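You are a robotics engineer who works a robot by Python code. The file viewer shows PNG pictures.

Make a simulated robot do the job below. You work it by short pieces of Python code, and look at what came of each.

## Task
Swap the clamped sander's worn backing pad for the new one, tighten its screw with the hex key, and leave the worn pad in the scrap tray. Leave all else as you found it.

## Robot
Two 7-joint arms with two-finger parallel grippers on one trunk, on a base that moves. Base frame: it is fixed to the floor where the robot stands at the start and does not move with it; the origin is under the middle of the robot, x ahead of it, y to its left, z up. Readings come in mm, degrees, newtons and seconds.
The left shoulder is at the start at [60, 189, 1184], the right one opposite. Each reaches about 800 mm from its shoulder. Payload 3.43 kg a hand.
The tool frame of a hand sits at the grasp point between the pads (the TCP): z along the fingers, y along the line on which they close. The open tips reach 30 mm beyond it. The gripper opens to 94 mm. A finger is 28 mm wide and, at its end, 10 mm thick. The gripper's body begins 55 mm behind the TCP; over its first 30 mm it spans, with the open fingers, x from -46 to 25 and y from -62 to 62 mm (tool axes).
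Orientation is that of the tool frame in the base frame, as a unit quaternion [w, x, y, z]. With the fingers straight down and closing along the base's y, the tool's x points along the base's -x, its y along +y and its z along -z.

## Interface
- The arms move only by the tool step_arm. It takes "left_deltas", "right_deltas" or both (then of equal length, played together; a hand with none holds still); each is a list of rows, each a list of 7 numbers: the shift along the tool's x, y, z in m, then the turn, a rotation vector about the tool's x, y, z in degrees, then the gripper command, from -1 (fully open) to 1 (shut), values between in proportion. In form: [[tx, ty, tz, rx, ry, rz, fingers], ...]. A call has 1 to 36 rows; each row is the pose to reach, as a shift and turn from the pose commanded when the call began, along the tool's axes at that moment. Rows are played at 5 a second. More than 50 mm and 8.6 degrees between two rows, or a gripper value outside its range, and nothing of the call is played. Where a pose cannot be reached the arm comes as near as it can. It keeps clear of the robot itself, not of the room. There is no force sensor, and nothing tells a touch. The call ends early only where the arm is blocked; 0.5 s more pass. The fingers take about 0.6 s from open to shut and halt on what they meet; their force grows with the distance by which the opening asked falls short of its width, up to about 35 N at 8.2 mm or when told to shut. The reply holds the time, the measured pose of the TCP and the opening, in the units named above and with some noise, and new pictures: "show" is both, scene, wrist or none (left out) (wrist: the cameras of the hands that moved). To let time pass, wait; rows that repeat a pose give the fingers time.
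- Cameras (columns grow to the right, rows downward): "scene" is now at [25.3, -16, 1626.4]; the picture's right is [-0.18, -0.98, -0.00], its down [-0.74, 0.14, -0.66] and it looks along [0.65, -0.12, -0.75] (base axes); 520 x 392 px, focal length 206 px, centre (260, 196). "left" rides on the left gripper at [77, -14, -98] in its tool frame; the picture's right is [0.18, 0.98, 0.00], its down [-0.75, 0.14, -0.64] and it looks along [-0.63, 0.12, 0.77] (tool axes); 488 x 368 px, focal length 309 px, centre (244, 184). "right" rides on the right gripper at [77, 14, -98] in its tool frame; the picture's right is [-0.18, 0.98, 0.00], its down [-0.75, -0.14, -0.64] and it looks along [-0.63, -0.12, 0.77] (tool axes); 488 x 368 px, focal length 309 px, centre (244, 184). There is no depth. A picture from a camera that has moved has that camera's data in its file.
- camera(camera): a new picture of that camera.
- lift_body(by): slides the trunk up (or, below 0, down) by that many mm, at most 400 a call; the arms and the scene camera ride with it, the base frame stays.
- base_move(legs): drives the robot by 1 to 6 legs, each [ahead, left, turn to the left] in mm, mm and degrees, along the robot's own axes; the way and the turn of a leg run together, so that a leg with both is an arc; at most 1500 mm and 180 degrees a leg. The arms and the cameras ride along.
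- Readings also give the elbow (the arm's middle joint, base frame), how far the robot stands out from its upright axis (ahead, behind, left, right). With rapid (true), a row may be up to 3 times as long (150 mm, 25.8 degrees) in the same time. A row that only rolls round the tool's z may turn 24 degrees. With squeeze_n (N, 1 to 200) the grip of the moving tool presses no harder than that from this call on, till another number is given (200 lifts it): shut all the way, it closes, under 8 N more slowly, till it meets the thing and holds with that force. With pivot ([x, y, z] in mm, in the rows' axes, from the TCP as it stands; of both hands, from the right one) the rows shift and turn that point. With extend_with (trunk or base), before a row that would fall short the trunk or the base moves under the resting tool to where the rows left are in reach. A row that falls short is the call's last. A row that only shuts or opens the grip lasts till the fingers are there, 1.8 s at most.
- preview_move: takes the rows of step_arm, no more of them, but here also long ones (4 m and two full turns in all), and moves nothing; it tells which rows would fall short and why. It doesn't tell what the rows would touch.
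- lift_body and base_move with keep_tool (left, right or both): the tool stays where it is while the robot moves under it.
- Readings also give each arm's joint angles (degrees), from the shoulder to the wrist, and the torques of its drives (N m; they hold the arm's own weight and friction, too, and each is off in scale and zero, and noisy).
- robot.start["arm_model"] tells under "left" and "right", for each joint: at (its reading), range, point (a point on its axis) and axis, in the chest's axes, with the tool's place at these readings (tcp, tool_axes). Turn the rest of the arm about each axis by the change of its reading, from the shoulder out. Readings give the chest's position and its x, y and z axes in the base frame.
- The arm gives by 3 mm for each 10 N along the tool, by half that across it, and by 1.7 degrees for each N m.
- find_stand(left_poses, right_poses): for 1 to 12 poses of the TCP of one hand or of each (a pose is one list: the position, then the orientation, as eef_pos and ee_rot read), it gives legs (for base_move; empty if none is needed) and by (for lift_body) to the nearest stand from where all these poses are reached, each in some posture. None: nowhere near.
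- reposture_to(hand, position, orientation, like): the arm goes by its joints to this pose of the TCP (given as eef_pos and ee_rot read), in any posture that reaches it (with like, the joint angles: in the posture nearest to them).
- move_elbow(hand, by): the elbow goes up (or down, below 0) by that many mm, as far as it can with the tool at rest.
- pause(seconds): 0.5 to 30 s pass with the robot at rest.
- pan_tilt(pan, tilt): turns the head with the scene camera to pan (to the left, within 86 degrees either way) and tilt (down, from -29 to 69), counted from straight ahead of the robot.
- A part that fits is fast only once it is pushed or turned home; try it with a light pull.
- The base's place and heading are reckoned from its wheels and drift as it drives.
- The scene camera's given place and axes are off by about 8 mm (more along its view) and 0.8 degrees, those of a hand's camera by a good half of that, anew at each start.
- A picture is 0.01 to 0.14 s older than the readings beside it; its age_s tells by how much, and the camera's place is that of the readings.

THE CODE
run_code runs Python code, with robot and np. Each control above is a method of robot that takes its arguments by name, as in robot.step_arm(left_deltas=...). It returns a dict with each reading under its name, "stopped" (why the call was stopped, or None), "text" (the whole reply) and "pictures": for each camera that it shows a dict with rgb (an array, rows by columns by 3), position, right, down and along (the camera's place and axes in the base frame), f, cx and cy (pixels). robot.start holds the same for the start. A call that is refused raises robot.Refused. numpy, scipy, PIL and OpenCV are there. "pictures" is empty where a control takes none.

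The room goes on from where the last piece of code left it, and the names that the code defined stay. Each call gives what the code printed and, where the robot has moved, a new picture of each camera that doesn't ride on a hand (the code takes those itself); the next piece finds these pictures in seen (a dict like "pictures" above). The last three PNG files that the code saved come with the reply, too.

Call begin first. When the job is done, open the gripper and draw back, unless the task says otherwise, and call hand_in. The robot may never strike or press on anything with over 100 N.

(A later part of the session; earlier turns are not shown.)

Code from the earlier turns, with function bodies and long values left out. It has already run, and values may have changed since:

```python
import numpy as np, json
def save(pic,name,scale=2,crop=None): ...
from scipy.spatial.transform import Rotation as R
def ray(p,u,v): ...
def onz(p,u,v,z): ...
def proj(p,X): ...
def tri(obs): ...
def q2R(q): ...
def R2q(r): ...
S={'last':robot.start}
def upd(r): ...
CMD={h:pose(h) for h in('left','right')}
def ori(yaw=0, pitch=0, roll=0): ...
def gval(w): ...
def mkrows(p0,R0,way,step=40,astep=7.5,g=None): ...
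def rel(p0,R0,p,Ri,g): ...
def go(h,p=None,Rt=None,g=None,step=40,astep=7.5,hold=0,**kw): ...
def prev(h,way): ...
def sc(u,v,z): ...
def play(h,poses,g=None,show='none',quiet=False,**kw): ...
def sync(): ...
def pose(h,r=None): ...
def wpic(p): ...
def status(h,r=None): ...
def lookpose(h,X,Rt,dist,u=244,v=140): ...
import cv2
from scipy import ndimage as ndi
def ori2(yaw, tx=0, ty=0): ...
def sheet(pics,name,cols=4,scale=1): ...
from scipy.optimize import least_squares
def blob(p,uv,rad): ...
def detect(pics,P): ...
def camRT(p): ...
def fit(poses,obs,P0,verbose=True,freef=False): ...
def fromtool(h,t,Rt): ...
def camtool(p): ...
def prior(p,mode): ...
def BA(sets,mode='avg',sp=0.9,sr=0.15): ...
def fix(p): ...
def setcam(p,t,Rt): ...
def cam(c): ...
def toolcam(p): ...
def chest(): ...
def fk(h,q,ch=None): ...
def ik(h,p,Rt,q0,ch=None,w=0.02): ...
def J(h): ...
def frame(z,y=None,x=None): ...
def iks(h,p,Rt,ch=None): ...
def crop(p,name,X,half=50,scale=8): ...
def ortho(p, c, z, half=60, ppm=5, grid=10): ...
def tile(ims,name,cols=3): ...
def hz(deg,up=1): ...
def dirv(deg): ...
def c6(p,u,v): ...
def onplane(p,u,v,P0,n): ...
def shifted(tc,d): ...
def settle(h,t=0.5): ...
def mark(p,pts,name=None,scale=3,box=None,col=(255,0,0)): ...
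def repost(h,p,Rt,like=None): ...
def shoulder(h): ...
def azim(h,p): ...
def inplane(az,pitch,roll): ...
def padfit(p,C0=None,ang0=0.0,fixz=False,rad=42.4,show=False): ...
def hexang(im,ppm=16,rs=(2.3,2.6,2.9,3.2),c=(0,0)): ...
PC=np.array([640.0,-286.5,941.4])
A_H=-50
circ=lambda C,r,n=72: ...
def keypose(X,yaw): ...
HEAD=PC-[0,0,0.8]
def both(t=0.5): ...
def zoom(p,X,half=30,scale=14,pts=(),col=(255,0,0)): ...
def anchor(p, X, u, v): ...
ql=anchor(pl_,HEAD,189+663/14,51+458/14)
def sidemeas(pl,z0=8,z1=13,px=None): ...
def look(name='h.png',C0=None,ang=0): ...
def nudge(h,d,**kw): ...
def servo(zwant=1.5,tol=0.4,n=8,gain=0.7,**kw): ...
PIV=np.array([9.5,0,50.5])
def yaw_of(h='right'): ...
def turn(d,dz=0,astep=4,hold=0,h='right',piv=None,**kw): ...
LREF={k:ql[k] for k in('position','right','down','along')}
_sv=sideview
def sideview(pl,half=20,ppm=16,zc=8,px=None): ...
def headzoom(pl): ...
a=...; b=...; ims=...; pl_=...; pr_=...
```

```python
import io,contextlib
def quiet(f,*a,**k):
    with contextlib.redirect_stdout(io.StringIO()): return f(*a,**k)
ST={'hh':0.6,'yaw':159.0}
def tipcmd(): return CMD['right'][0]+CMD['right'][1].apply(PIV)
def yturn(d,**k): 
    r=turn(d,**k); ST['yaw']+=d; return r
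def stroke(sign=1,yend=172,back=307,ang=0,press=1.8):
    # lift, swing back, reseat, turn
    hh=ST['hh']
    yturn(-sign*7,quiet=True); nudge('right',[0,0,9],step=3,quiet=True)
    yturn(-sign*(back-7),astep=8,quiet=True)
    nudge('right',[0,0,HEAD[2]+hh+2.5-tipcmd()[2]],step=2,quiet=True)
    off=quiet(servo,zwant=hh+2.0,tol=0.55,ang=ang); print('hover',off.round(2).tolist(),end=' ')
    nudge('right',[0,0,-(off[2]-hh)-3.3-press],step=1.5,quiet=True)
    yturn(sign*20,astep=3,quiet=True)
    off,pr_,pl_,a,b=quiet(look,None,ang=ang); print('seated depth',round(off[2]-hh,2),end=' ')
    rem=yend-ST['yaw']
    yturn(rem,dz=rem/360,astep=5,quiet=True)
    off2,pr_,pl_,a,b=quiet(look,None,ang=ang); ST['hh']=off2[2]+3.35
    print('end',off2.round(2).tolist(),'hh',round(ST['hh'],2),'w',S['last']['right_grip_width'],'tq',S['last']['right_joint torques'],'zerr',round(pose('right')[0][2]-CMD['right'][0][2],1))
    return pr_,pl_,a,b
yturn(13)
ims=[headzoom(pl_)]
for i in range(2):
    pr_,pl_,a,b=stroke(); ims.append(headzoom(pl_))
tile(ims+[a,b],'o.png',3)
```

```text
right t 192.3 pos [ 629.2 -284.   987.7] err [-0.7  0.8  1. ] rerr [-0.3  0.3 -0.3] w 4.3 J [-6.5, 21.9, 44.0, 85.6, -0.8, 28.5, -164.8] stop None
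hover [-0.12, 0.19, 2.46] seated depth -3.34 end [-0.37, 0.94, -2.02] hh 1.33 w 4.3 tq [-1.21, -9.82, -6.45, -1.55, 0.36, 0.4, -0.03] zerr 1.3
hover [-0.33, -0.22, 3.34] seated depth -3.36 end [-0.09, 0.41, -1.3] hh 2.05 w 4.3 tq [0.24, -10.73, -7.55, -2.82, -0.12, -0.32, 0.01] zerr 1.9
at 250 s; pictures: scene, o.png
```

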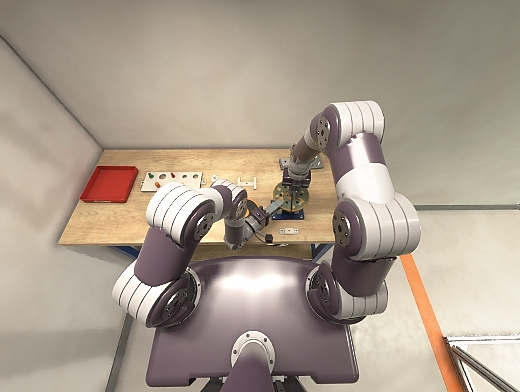

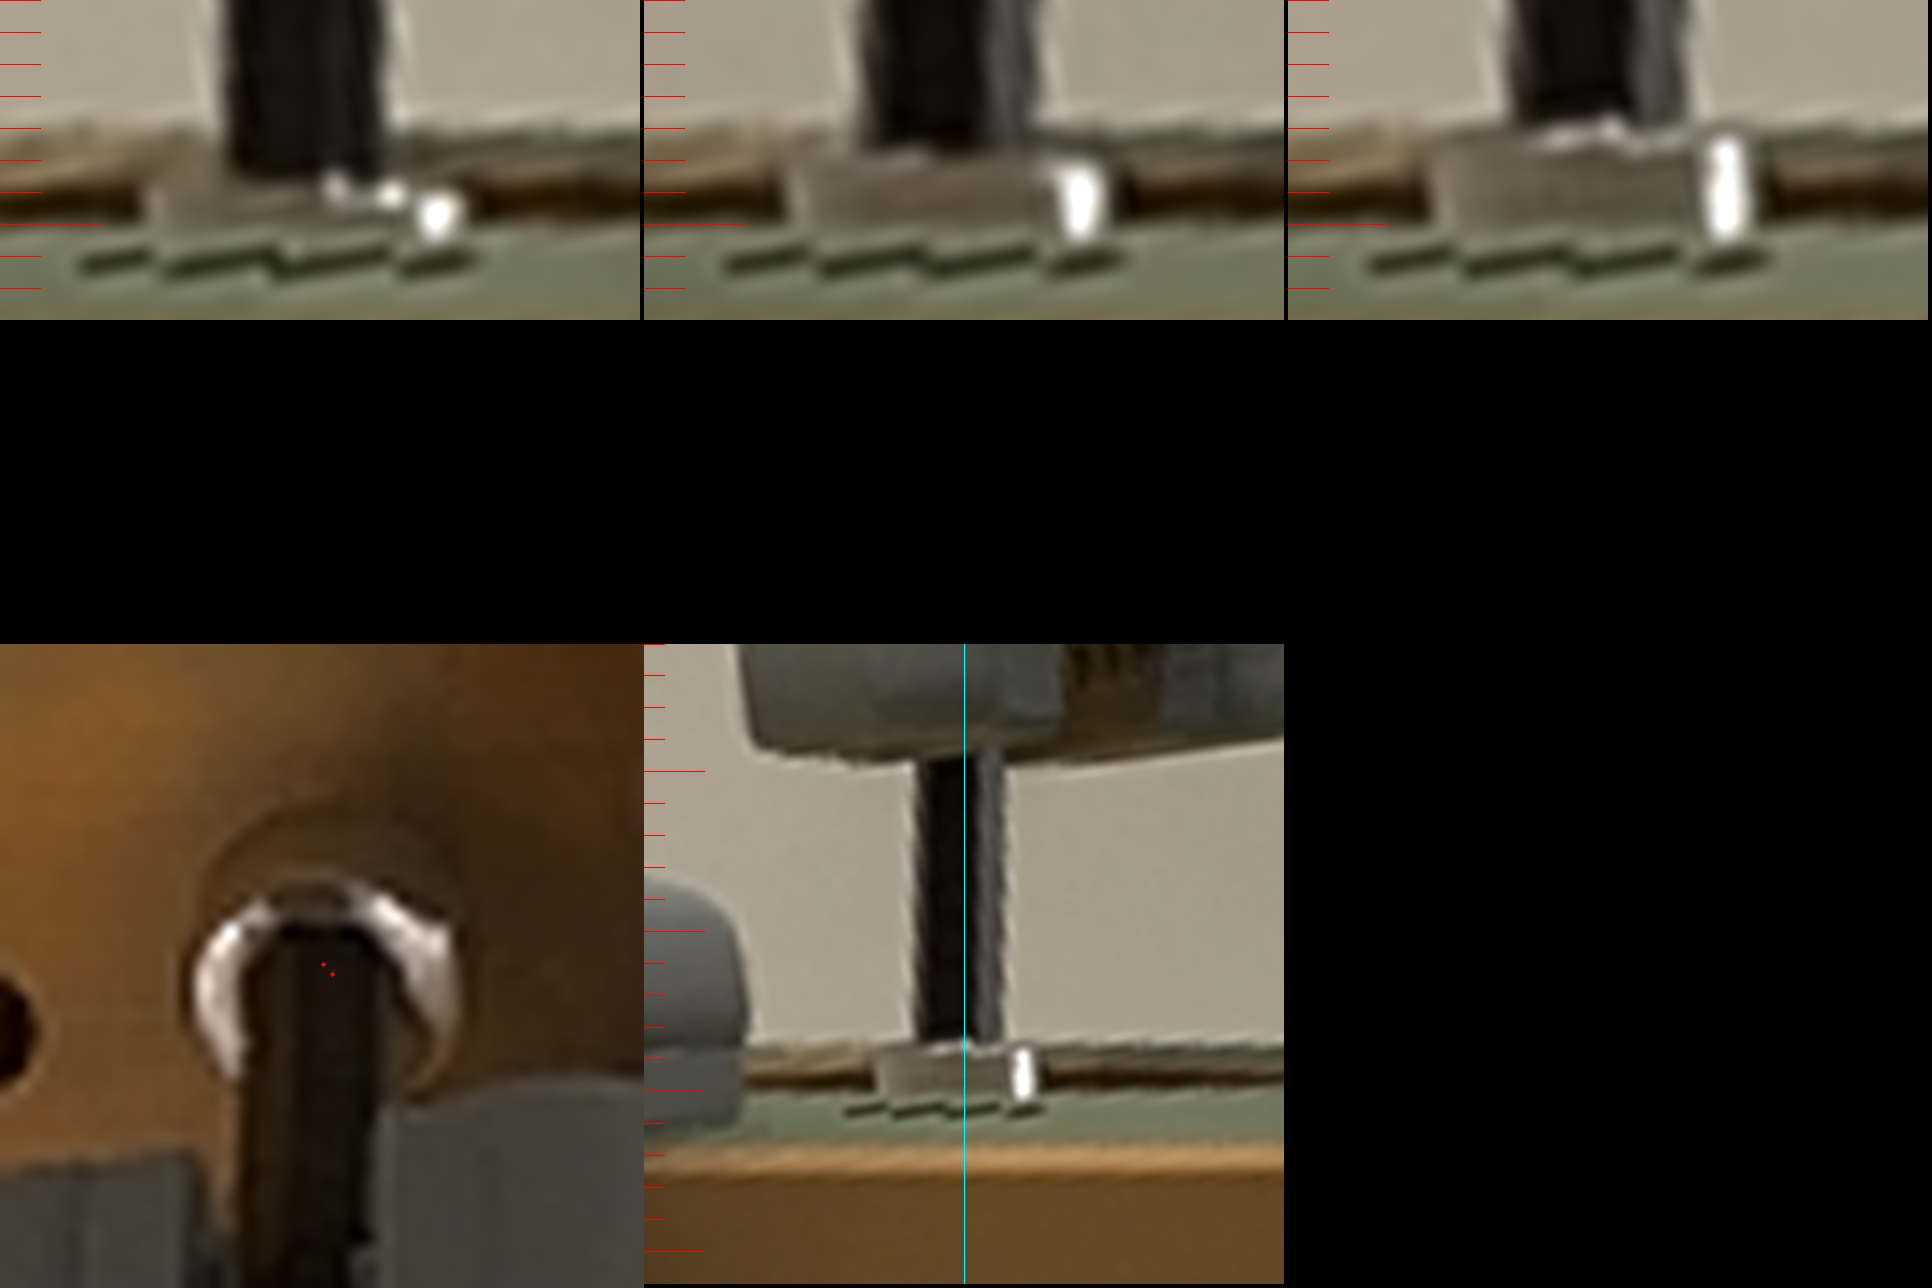

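```python
def headzoom(pl,zc=4): 
    im=sideview(pl,half=10,ppm=32,zc=zc)[0][80:560].copy()
    for zz in range(-3,12): cv2.line(im,(0,int((zc+7.5-zz)*32)),(40 if zz%5 else 100,int((zc+7.5-zz)*32)),(255,0,0),1)
    return im
ims=[headzoom(pl_)]
for i in range(2):
    h0=ST['hh']; pr_,pl_,a,b=stroke(); ims.append(headzoom(pl_))
    if not 0.45<ST['hh']-h0<1.2: break
tile(ims+[a,b],'o.png',3)
```

```text
hover [-0.15, -0.37, 3.55] seated depth -3.36 end [-0.09, 0.41, -0.52] hh 2.83 w 4.3 tq [0.07, -9.91, -6.73, -2.06, -0.1, -0.02, 0.02] zerr 0.4
hover [0.37, 0.06, 5.02] seated depth -3.35 end [-0.17, 0.81, 0.28] hh 3.63 w 4.3 tq [-1.07, -10.88, -7.84, -2.87, 0.17, -0.4, -0.03] zerr 1.1
at 308 s; pictures: scene, o.png
```

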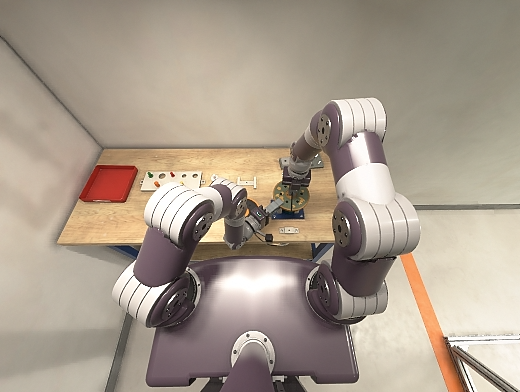

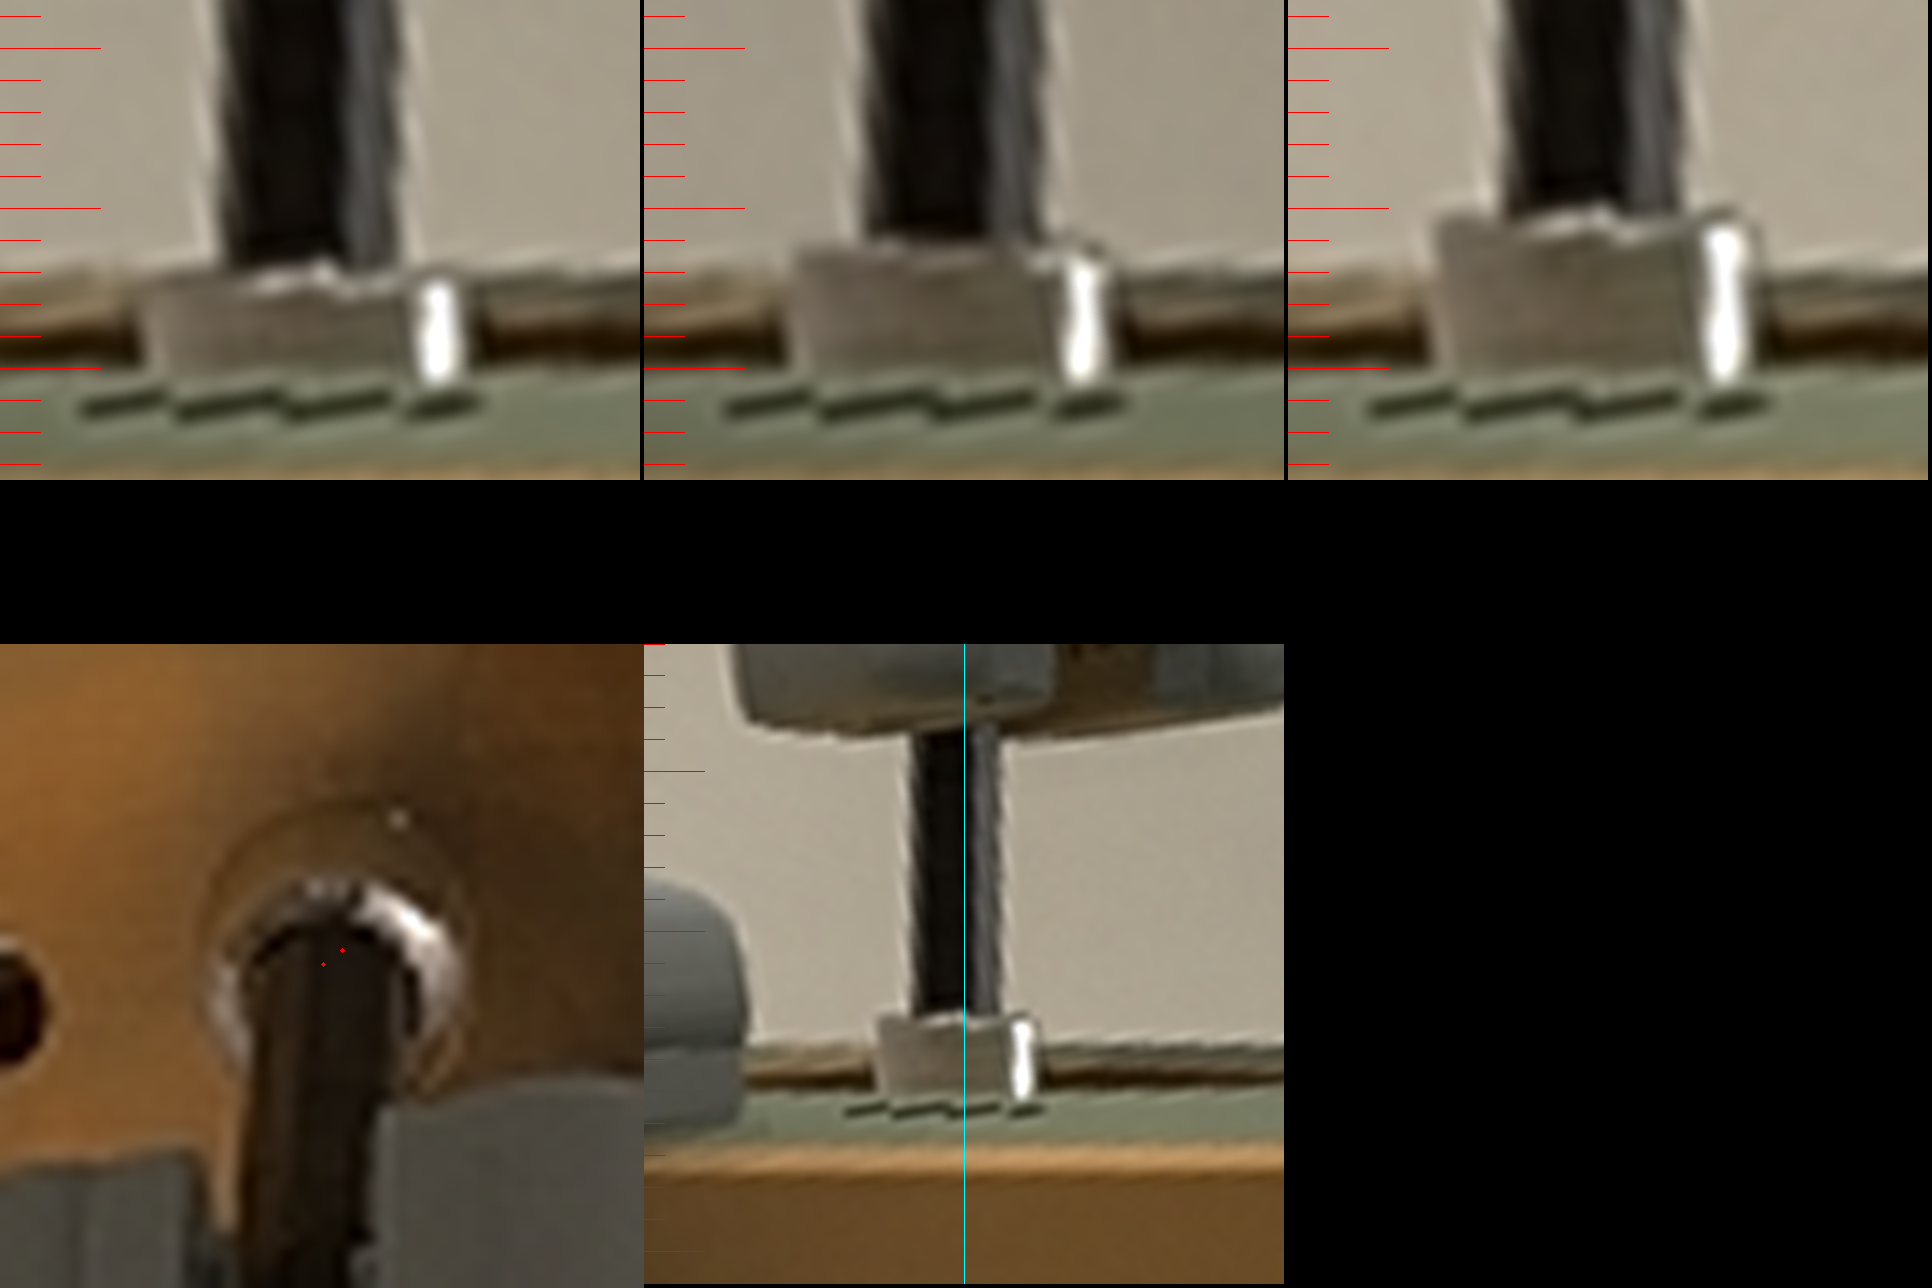

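```python
ims=[]
for i in range(3):
    h0=ST['hh']; pr_,pl_,a,b=stroke(); ims.append(headzoom(pl_))
    if not 0.55<ST['hh']-h0<1.1: break
tile(ims+[a,b],'o.png',3)
```

```text
hover [0.48, -0.05, 6.33] seated depth -3.36 end [-0.28, 0.79, 0.91] hh 4.26 w 4.3 tq [-0.97, -9.74, -6.97, -2.61, 0.13, -0.46, 0.0] zerr 2.4
hover [0.39, -0.0, 5.23] seated depth -3.33 end [0.02, 0.0, 1.01] hh 4.36 w 4.3 tq [0.36, -11.54, -8.13, -2.75, -0.14, -0.14, 0.02] zerr 1.1
at 364 s; pictures: scene, o.png
```

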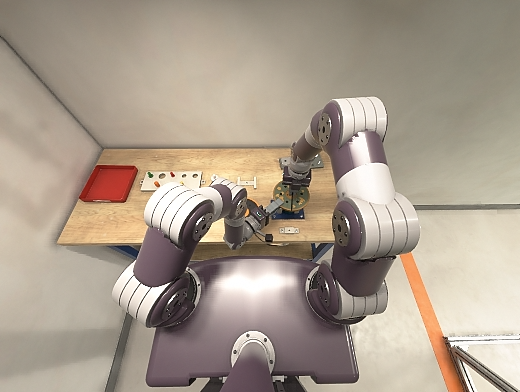

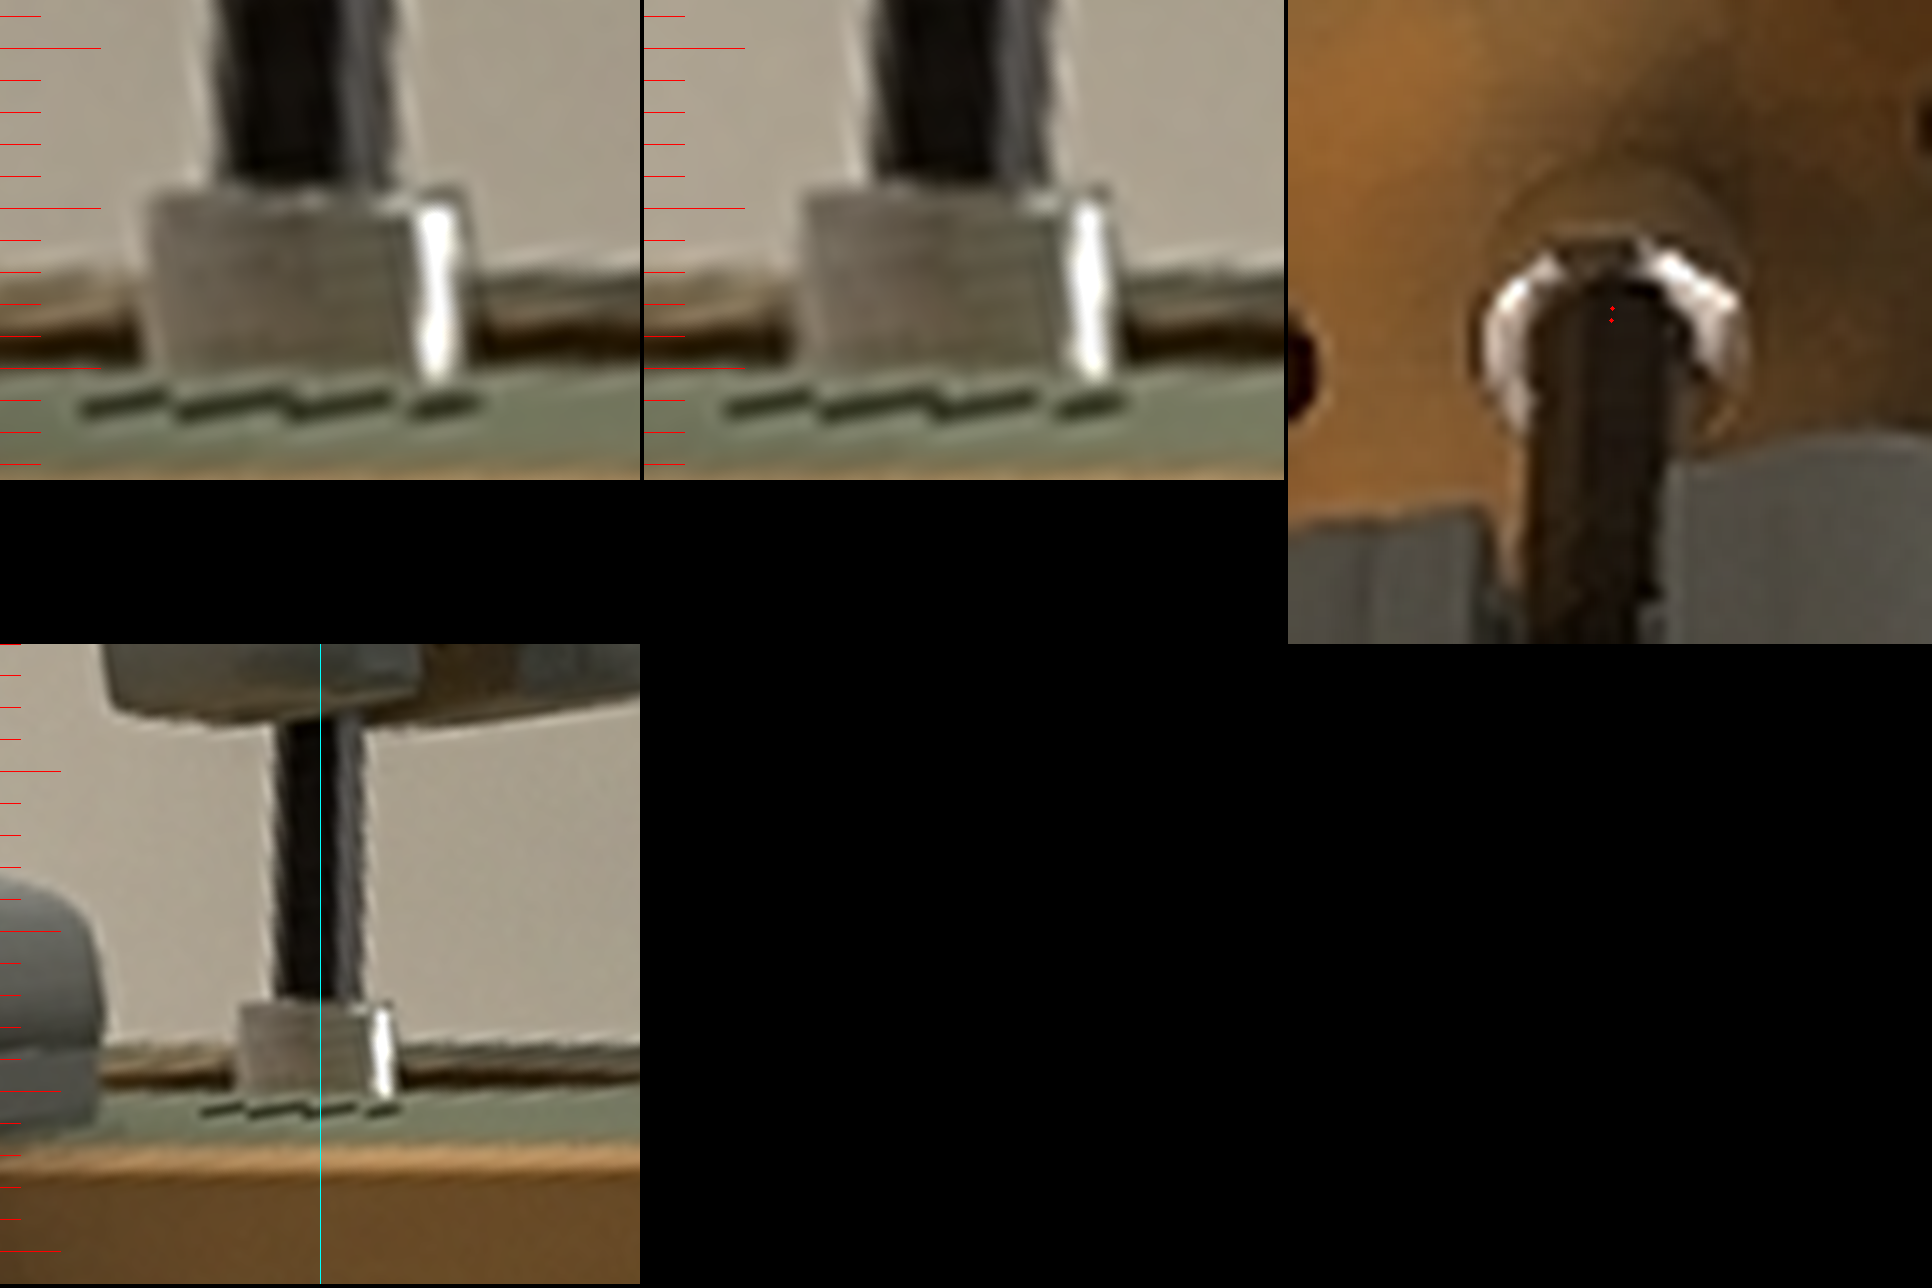

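```python
yturn(-5,quiet=True); nudge('right',[0,0,14],step=2)
off,pr_,pl_,a,b=look(None); tile([a,b,headzoom(pl_)],'h.png',3)
```

```text
right t 366.5 pos [ 629.9 -283.2 1005.6] err [-0.1  1.8 -0.4] rerr [-0.1  0.   0.2] w 4.3 J [-6.5, 22.9, 33.8, 93.8, -0.3, 29.5, -160.6] stop None
right cam: tip-head [0.57, 0.84, 14.74] pad ang -0.1 | along s -1.01  left cam: s 6.89 ztip 8.03 | world tip [ 0.2  0.4 14.9] w 4.3 tq [-0.31, -12.14, -8.65, -2.98, 0.05, -0.01, 0.0]
at 367 s; pictures: scene, h.png
```

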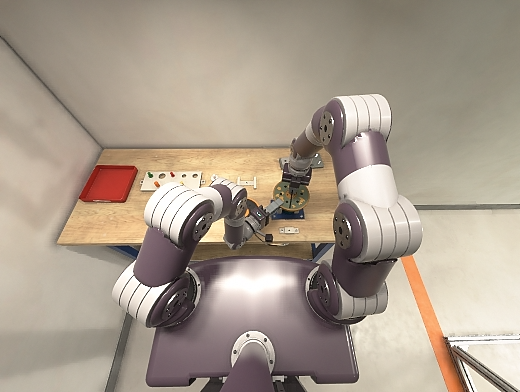

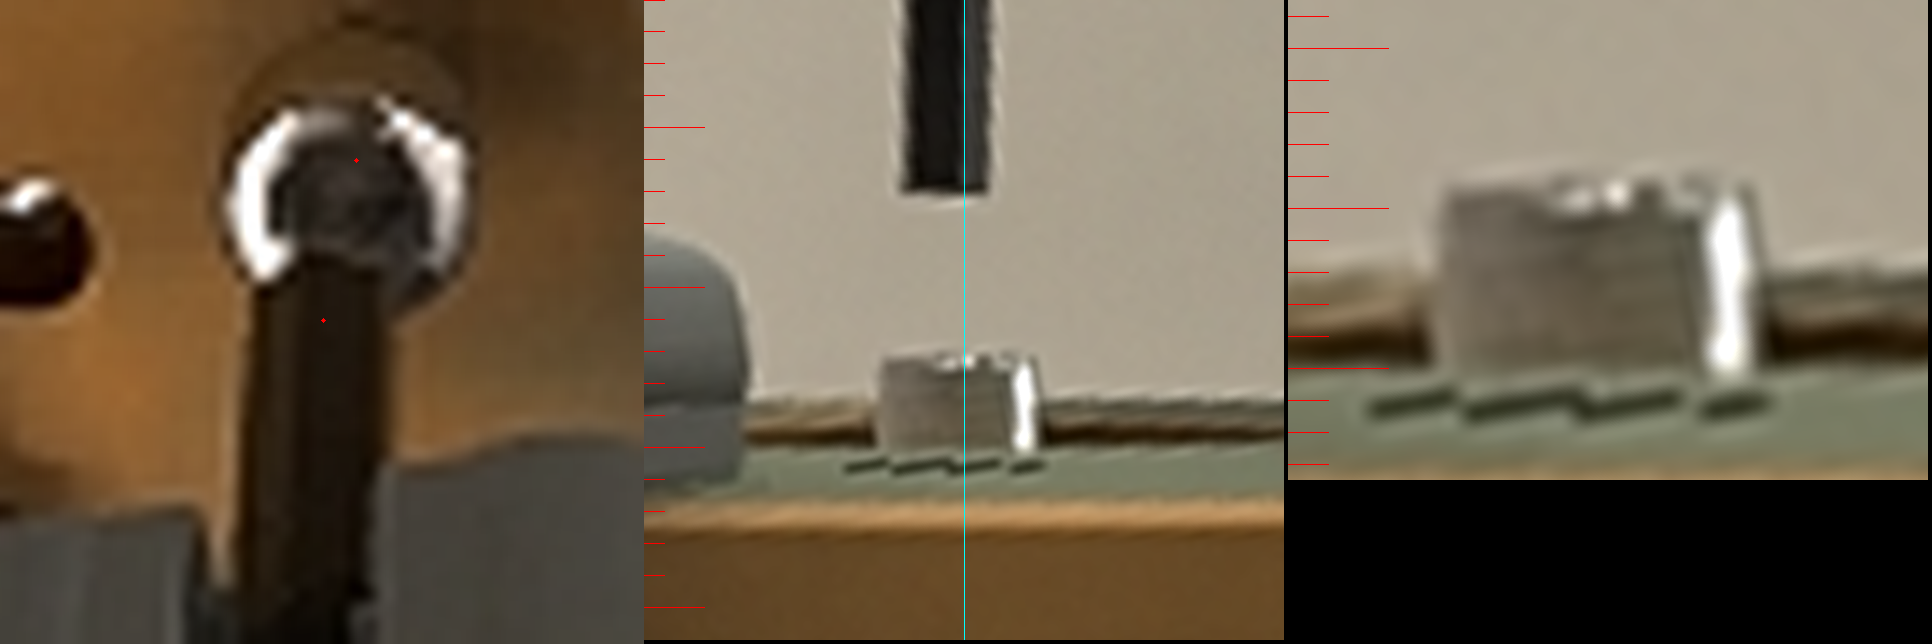

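```python
RIMPOSE=CMD['left']
nudge('right',[0,0,55],step=20,quiet=True)
go('right',CMD['right'][0],ori(80),quiet=True); go('right',[620,-400,1070],ori(0),quiet=True); go('right',[580,-500,1070],ori(-20))
go('left',g=gval(36),hold=3,quiet=True)
go('left',CMD['left'][0]-dirv(A_H)*55,step=15)
def left_to_down():
    p=np.array([710,-70,1040.]); az=azim('left',p)
    way=[(np.array([590,-150,1040.]),hz(-40,-1)),(p+[0,0,10],inplane(az,90,90)),(p,inplane(az,45,90)),(p,inplane(az,0,90)),(p,inplane(az,0,0))]
    r=prev('left',way)
    if 'every row' in r['text']:
        for w in way:
            go('left',*w,quiet=True)
            if S['fail']: break
    status('left')
nudge('left',[0,0,70],quiet=True)
left_to_down()
```

```text
right t 374.4 pos [ 576.9 -498.4 1070.6] err [-3.1  1.6  0.6] rerr [0.1 0.2 0. ] w 4.3 J [28.2, 14.3, 30.0, 97.8, -0.1, 38.1, -8.5] stop None
left t 376.7 pos [ 548.8 -177.4  933.9] err [-0.9  0.7  1.8] rerr [-0.  -0.3  0.1] w 36.3 J [-24.9, 50.7, 76.8, 70.4, -26.0, -106.3, 82.2] stop None
left hand would fall short: row 4 (row 4: the arm can't take that pose from this posture; short by 1.0 mm and 29.0 degrees; another posture of the arm reaches the last pose; with extend_with the robot looks for a place from which the rows are in reach)
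left t 377.6 pos [ 550.7 -179.7 1003.4] err [ 1.  -1.6  1.3] rerr [ 0.1  0.  -0.1] w 36.3 J [-24.6, 32.2, 77.5, 86.4, -26.0, -104.6, 83.0] stop None
at 378 s; pictures: scene
```

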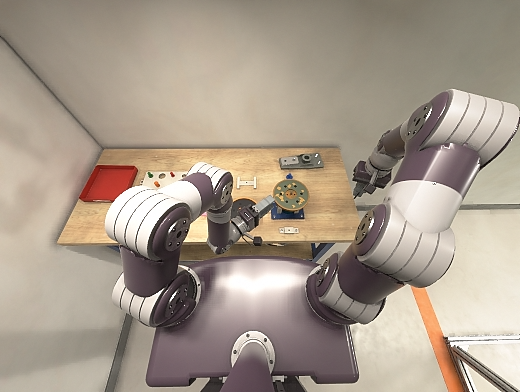

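```python
def cross(p,pitch0,pitch1,roll,h='left'):
    # hand is at p, pitch0, in the arm's plane: trim so that joint 5 is zero, then swing
    az=azim(h,p)
    for daz in (0,0.3,-0.3,0.6,-0.6,1,-1,1.5,-1.5):
        r=quiet(prev,h,[(p,inplane(az+daz,pitch0,roll)),(p,inplane(az+daz,pitch1,roll))])
        if 'every row' in r['text']:
            go(h,p,inplane(az+daz,pitch0,roll),quiet=True); go(h,p,inplane(az+daz,pitch1,roll)); print('daz',daz); return True
    print(r['text']); return False
def left_to_down():
    p=np.array([710,-70,1040.]); az=azim('left',p)
    for w in [(np.array([590,-150,1040.]),hz(-40,-1)),(p+[0,0,10],inplane(az,90,90)),(p,inplane(az,45,90))]:
        go('left',*w,quiet=True)
        if S['fail']: return
    status('left')
    if cross(p,45,0,90): go('left',p,inplane(az,0,0))
left_to_down()
```

```text
left t 381.4 pos [ 708.9  -69.6 1039.4] err [-1.1  0.4 -0.6] rerr [ 0.  -0.2 -0. ] w 36.3 J [-14.9, 15.4, 45.0, 99.4, -0.5, -25.0, 90.3] stop None
left t 383.4 pos [ 711.1  -70.3 1041. ] err [ 1.1 -0.3  1. ] rerr [ 0.2 -0.1 -0.2] w 36.3 J [-15.2, 37.2, 20.8, 75.5, -0.3, 46.2, 90.2] stop None
daz 0
left t 386.4 pos [ 710.7  -69.9 1041.5] err [0.7 0.1 1.5] rerr [ 0.2 -0.1 -0.3] w 36.3 J [-15.2, 37.0, 21.0, 75.4, -0.2, 46.4, -0.2] stop None
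at 386 s; pictures: scene
```

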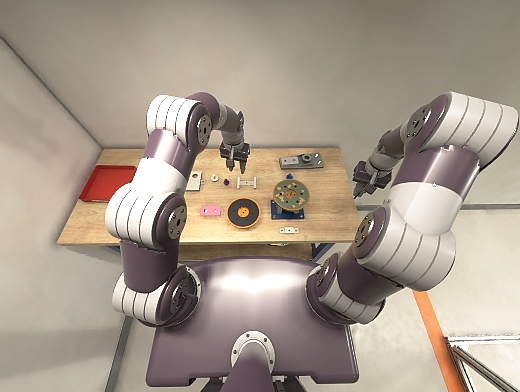

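```python
NP=np.array([609.8,-84,836.])
NV=[]
for y,d in((-20,200),(-80,190),(40,190)):
    Rt=ori(y); p=lookpose('left',NP,Rt,d,244,110)
    go('left',p,Rt,g=-1); NV.append(settle('left'))
tile([ortho(p,NP[:2],836,30,10,5) for p in NV]+[ortho(p,NP[:2],842.5,80,3.75,10) for p in NV],'o.png',3)
```

```text
left t 387.8 pos [599.  -85.8 916.6] err [-0.  -2.6 -0.5] rerr [-0.2  0.1  0. ] w 93.9 J [-21.8, 36.4, 35.3, 90.9, 0.9, 17.4, 1.3] stop None
left t 390.2 pos [606.4 -78.3 907.3] err [-0.2  0.1 -0.8] rerr [ 0.1  0.2 -0.1] w 93.9 J [-20.4, 38.8, 34.5, 89.5, 0.2, 17.3, -59.7] stop None
left t 394.5 pos [606.7 -88.1 908.7] err [0.1 1.4 0.6] rerr [-0.1  0.1  0.1] w 93.9 J [-21.8, 39.0, 34.4, 88.8, 0.7, 17.6, 61.4] stop None
at 395 s; pictures: scene, o.png
```

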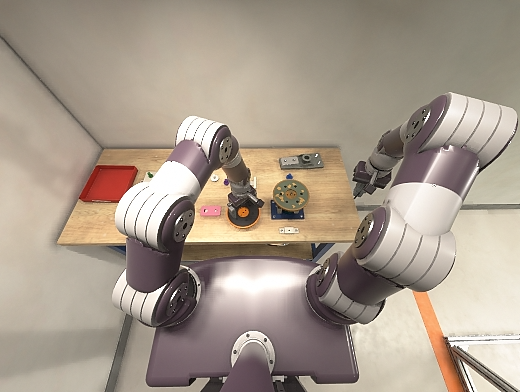

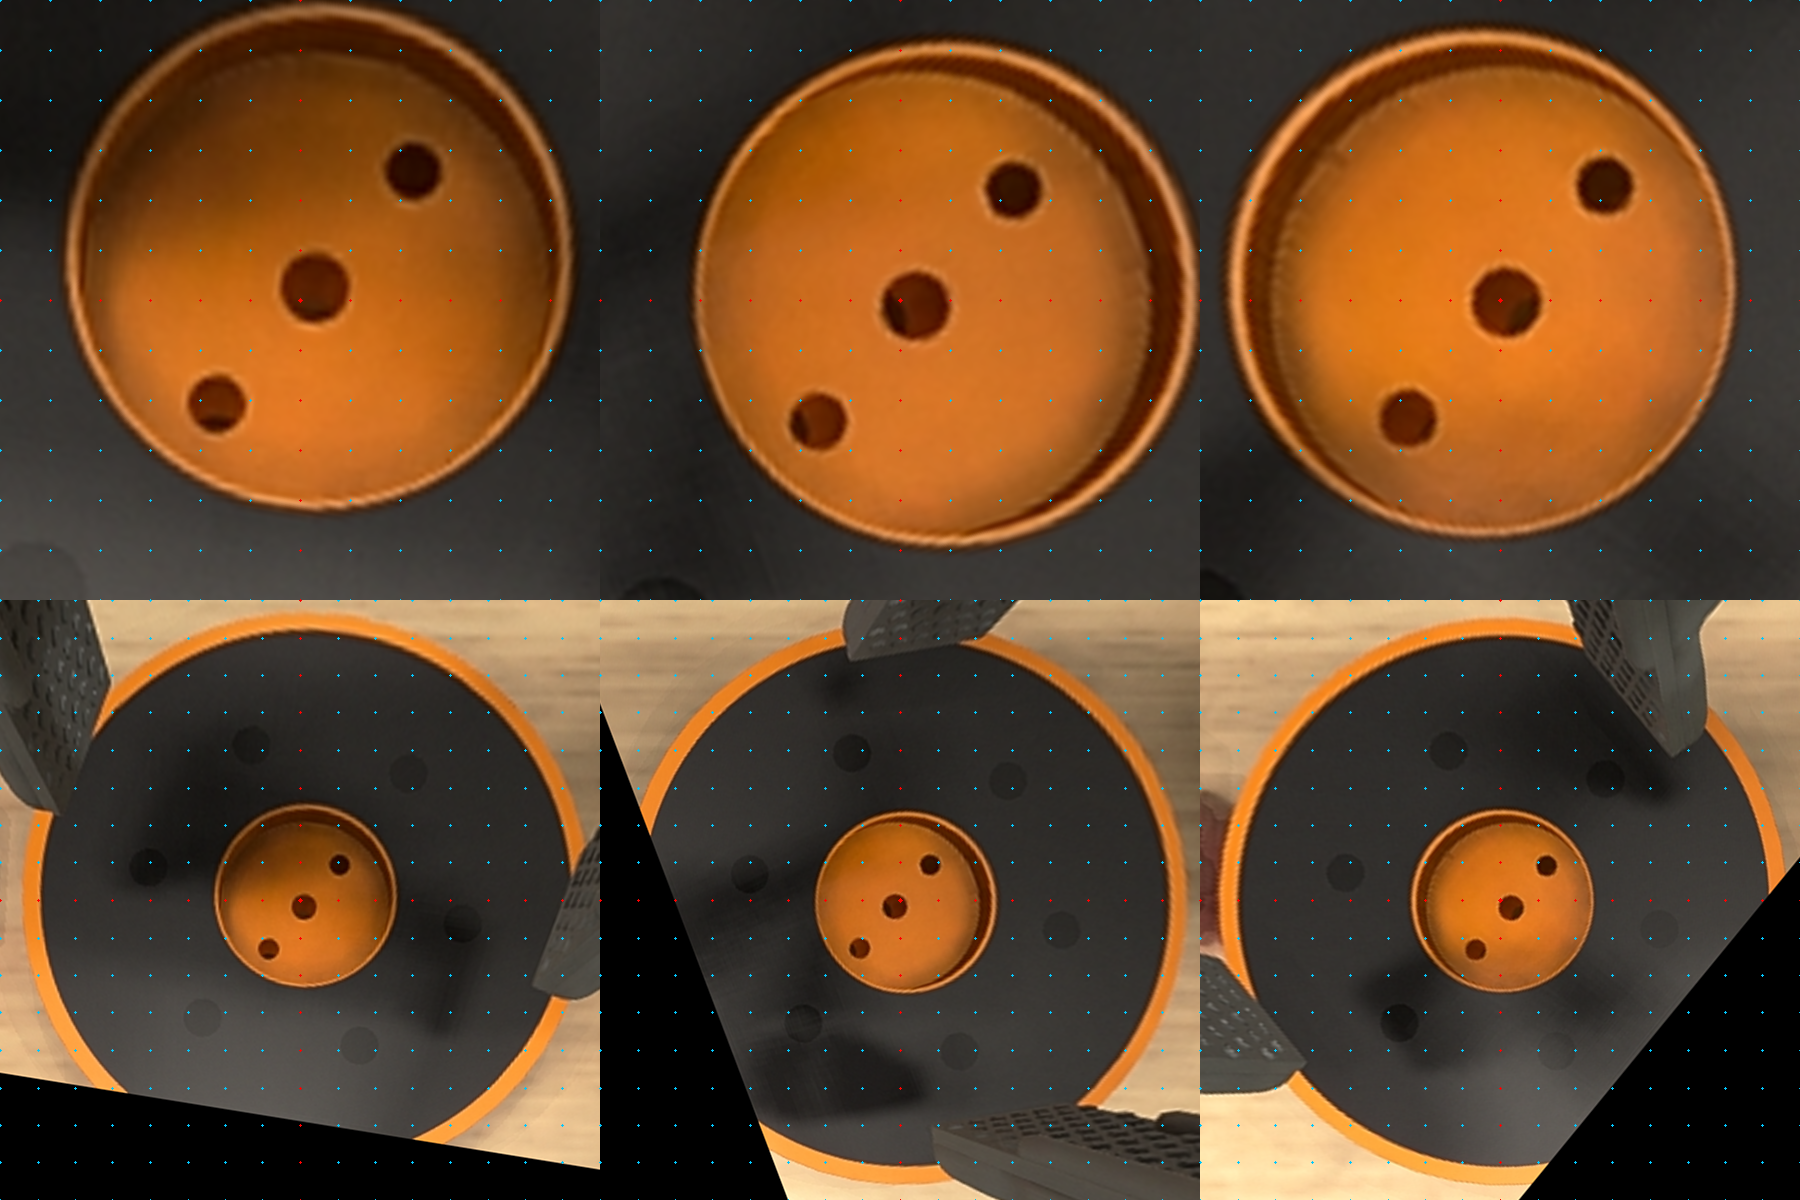

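```python
def samp(p,P,ch=None):
    uv=proj(p,P)-0.5; im=p['rgb'].astype(float); g=im[...,0]-im[...,2] if ch is None else im[...,ch]
    return ndi.map_coordinates(g,[uv[...,1],uv[...,0]],order=1,cval=np.nan)
def ringfit(p,C0,show=False,rng=4):
    # new pad: borders between the black face and the orange, at r=24.2 and r=70.3 on its top
    C=np.array(C0,float)
    for it in range(3):
        pts=[];rs=[]
        for r0,sg in((24.2,1),(70.3,-1)):
            for a in np.arange(0,360,5):
                rr=r0+sg*np.arange(rng,-rng,-0.1); P=C+rr[:,None]*dirv(a); v=samp(p,P)
                if np.isnan(v).any() or abs(v[:5].mean())>22: continue
                k=np.argmax(v>45)
                if k<3: continue
                pk=v[k:k+14].max(); th=(pk+v[:3].mean())/2; k=np.argmax(v>th)
                f=(th-v[k-1])/(v[k]-v[k-1]); pts.append(proj(p,P[k-1]+f*(P[k]-P[k-1]))); rs.append(r0)
        if len(pts)<20: return None
        pts=np.array(pts); rs=np.array(rs)
        D=np.array([ray(p,*u)[1] for u in pts]); o=np.array(p['position'])
        f=lambda c:np.linalg.norm((o+D*((c[2]-o[2])/D[:,2])[:,None]-c)[:,:2],axis=1)-rs
        s=least_squares(f,C,loss='cauchy',f_scale=0.25); C=s.x; rng=max(2,rng/2)
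    if show: print('ring',C.round(2).tolist(),len(rs),'res',[round(float(np.median(s.fun[rs==r])),2) for r in(24.2,70.3)],round(float(np.median(np.abs(s.fun))),2))
    return C
def pinang(p,C,a0,depth=6.6):
    q=[]
    for sg in(1,-1):
        X=np.array(C)+sg*15.2*dirv(a0)-[0,0,depth]; z=(X-p['position'])@p['along']; b=blob(p,proj(p,X),2.75*309/z)
        q.append(None if b is None else onz(p,*b[0],C[2]-depth))
    if q[0] is None or q[1] is None: return None
    d=q[0]-q[1]; return np.degrees(np.arctan2(d[1],d[0])),np.linalg.norm(d),(q[0]+q[1])/2
for p in NV:
    C=ringfit(p,[610,-85,842],True); print(pinang(p,C,-40))
NP=np.array([610,-85.2,842.2])
go('left',[610,-120,1030],ori(-30),g=gval(18))
Rt=ori(-40); SCR=np.array([4,0,0.])
go('left',PC+[0,0,30+35]-Rt.apply(SCR),Rt)
s1=settle('left'); x=padfit(s1,show=True)
tile([mark(s1,[x[:3]+[0,0,4.2]],None,4,(120,0,360,240))],'h.png',1)
```

```text
ring [610.38, -85.5, 843.27] 121 res [0.22, -0.04] 0.16
(np.float64(-40.07999967366887), np.float64(30.36931242034674), array([610.7, -85.5, 836.7]))
ring [609.16, -85.48, 842.34] 117 res [0.2, -0.07] 0.13
(np.float64(-40.054506785297434), np.float64(30.377733528551754), array([609.2, -85.7, 835.7]))
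ring [609.21, -85.16, 843.22] 118 res [0.23, -0.09] 0.23
(np.float64(-40.058222244485606), np.float64(30.37788274474631), array([609.3, -84.9, 836.6]))
left t 397.4 pos [ 608.4 -121.  1030.8] err [-1.6 -1.   0.8] rerr [-0.1 -0.2 -0.3] w 17.7 J [-26.0, 24.3, 27.6, 94.2, -0.1, 33.4, -4.1] stop None
left t 399.0 pos [ 641.2 -290.4 1008.4] err [-1.9 -1.3  2. ] rerr [ 0.  -0.  -0.1] w 17.7 J [-41.6, 51.2, 15.2, 62.7, -0.1, 50.9, 1.7] stop None
pad [ 639.2 -285.2  942.3    0.1] n 5 maxres 0.14
at 400 s; pictures: scene, h.png
```

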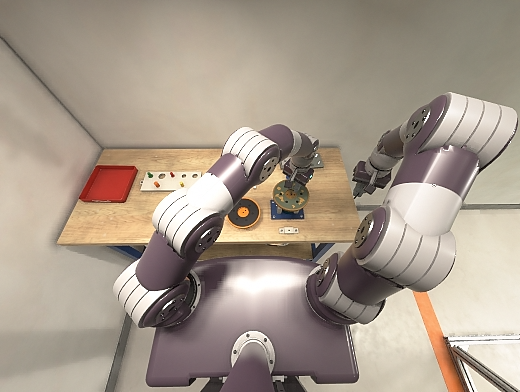

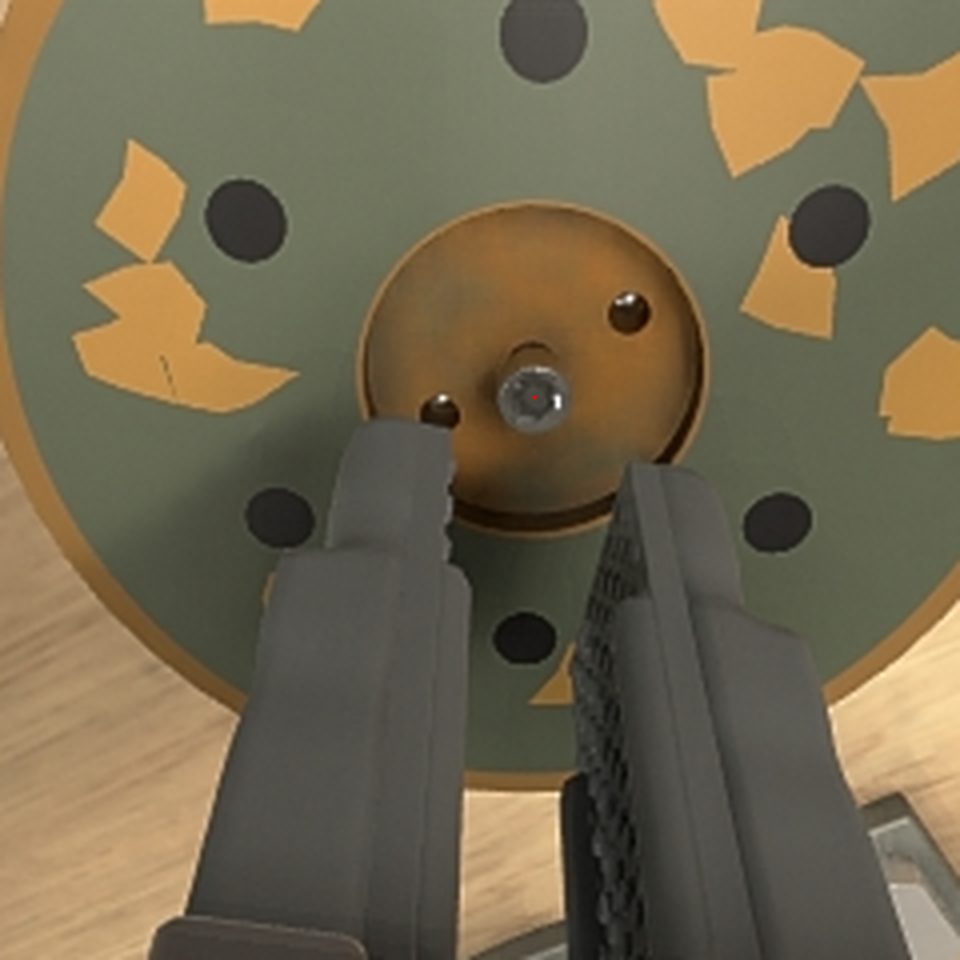

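```python
def intool(p,X): t,Rt=p['T']; return Rt.inv().apply(np.array(X)-t)
def servo_l(meas,want,tol=(0.8,0.5,0.7),n=7,gain=0.75,h='left'):
    for i in range(n):
        p=settle(h); X=meas(p); e=intool(p,X)-np.array(want); print('  err',e.round(2).tolist())
        if (np.abs(e)<np.array(tol)).all(): break
        g_=1.0 if np.linalg.norm(e)>3 else gain
        nudge(h,p['T'][1].apply(e)*g_,step=6,hold=1,quiet=True)
    return p,e
mp=lambda p:padfit(p)[:3]
p,e=servo_l(mp,[4,0,38],tol=(1.2,1,1.5))
p,e=servo_l(mp,[4,0,29.8])
tile([mark(p,[mp(p)+[0,0,4.2]],None,4,(120,0,360,240))],'h.png',1); status('left')
```

```text
err [0.35, 2.43, 28.25]
  err [0.28, -1.64, -0.95]
  err [0.93, -0.89, -0.94]
  err [0.93, -0.91, 7.23]
  err [0.44, 0.29, -0.25]
left t 404.9 pos [ 642.3 -288.   971.9] err [ 0.1 -0.   0.3] rerr [-0.1 -0.1 -0.1] w 17.7 J [-41.3, 55.0, 16.3, 61.1, 0.0, 47.3, 1.5] stop None
at 405 s; pictures: scene, h.png
```

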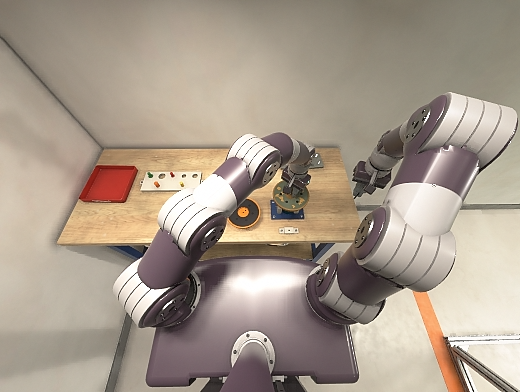

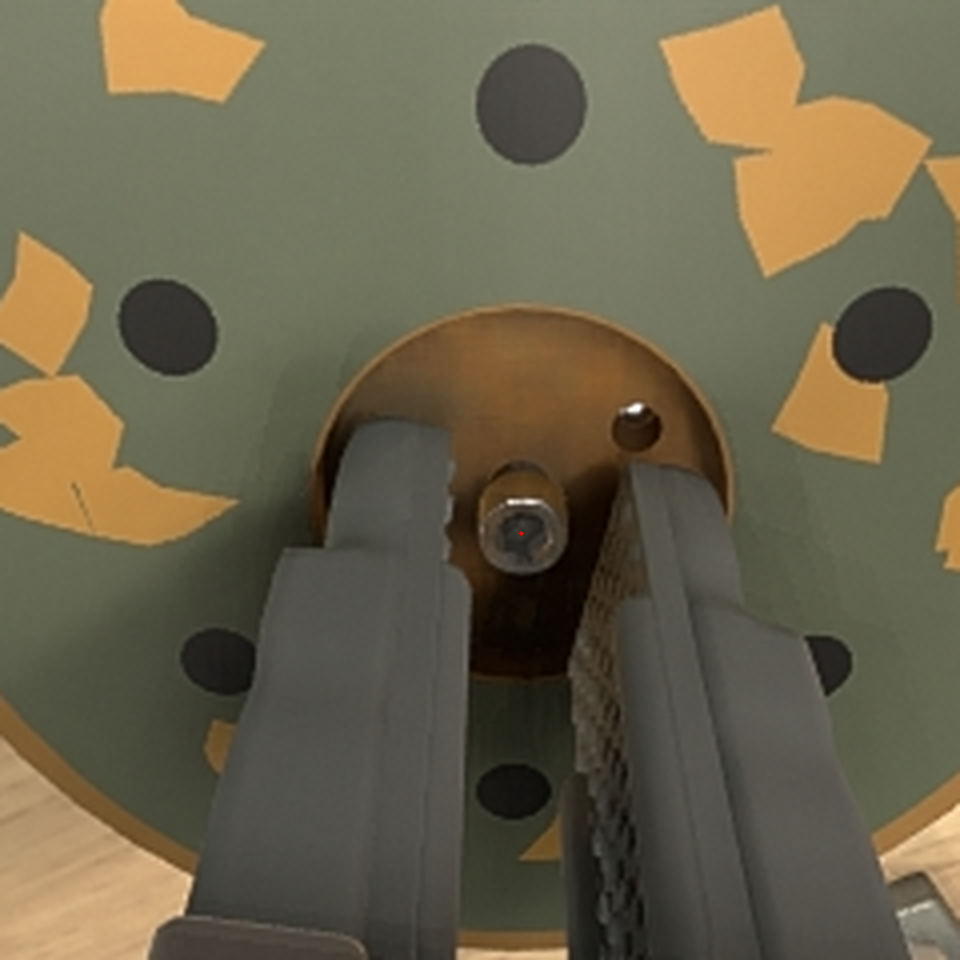

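```python
nudge('left',[0,0,-1.2],hold=1,quiet=True)
go('left',g=1.0,hold=4)
s2=settle('left'); SCRPICK=intool(s2,mp(s2)); print('pad centre in tool',SCRPICK)
nudge('left',[0,0,6],step=1.5)
s3=settle('left'); print(intool(s3,mp(s3)),S['last']['left_joint torques'])
tile([mark(p,[],None,6,(170,40,330,190)) for p in(s2,s3)],'h.png',2)
```

```text
left t 406.7 pos [ 643.3 -289.3  970.9] err [ 1.1 -1.4  0.5] rerr [ 0.  -0.  -0.1] w 8.6 J [-41.3, 55.2, 16.3, 60.9, 0.0, 47.4, 1.5] stop None
pad centre in tool [ 4.5  0.6 28.4]
left t 408.3 pos [ 642.5 -289.9  976.6] err [ 0.4 -1.9  0.2] rerr [ 0.  -0.  -0.1] w 8.6 J [-41.3, 54.5, 16.2, 61.2, 0.0, 47.9, 1.5] stop None
[ 4.7  0.6 34.4] [-0.11, -17.04, -9.63, -3.88, 0.0, -0.06, -0.01]
at 409 s; pictures: scene, h.png
```

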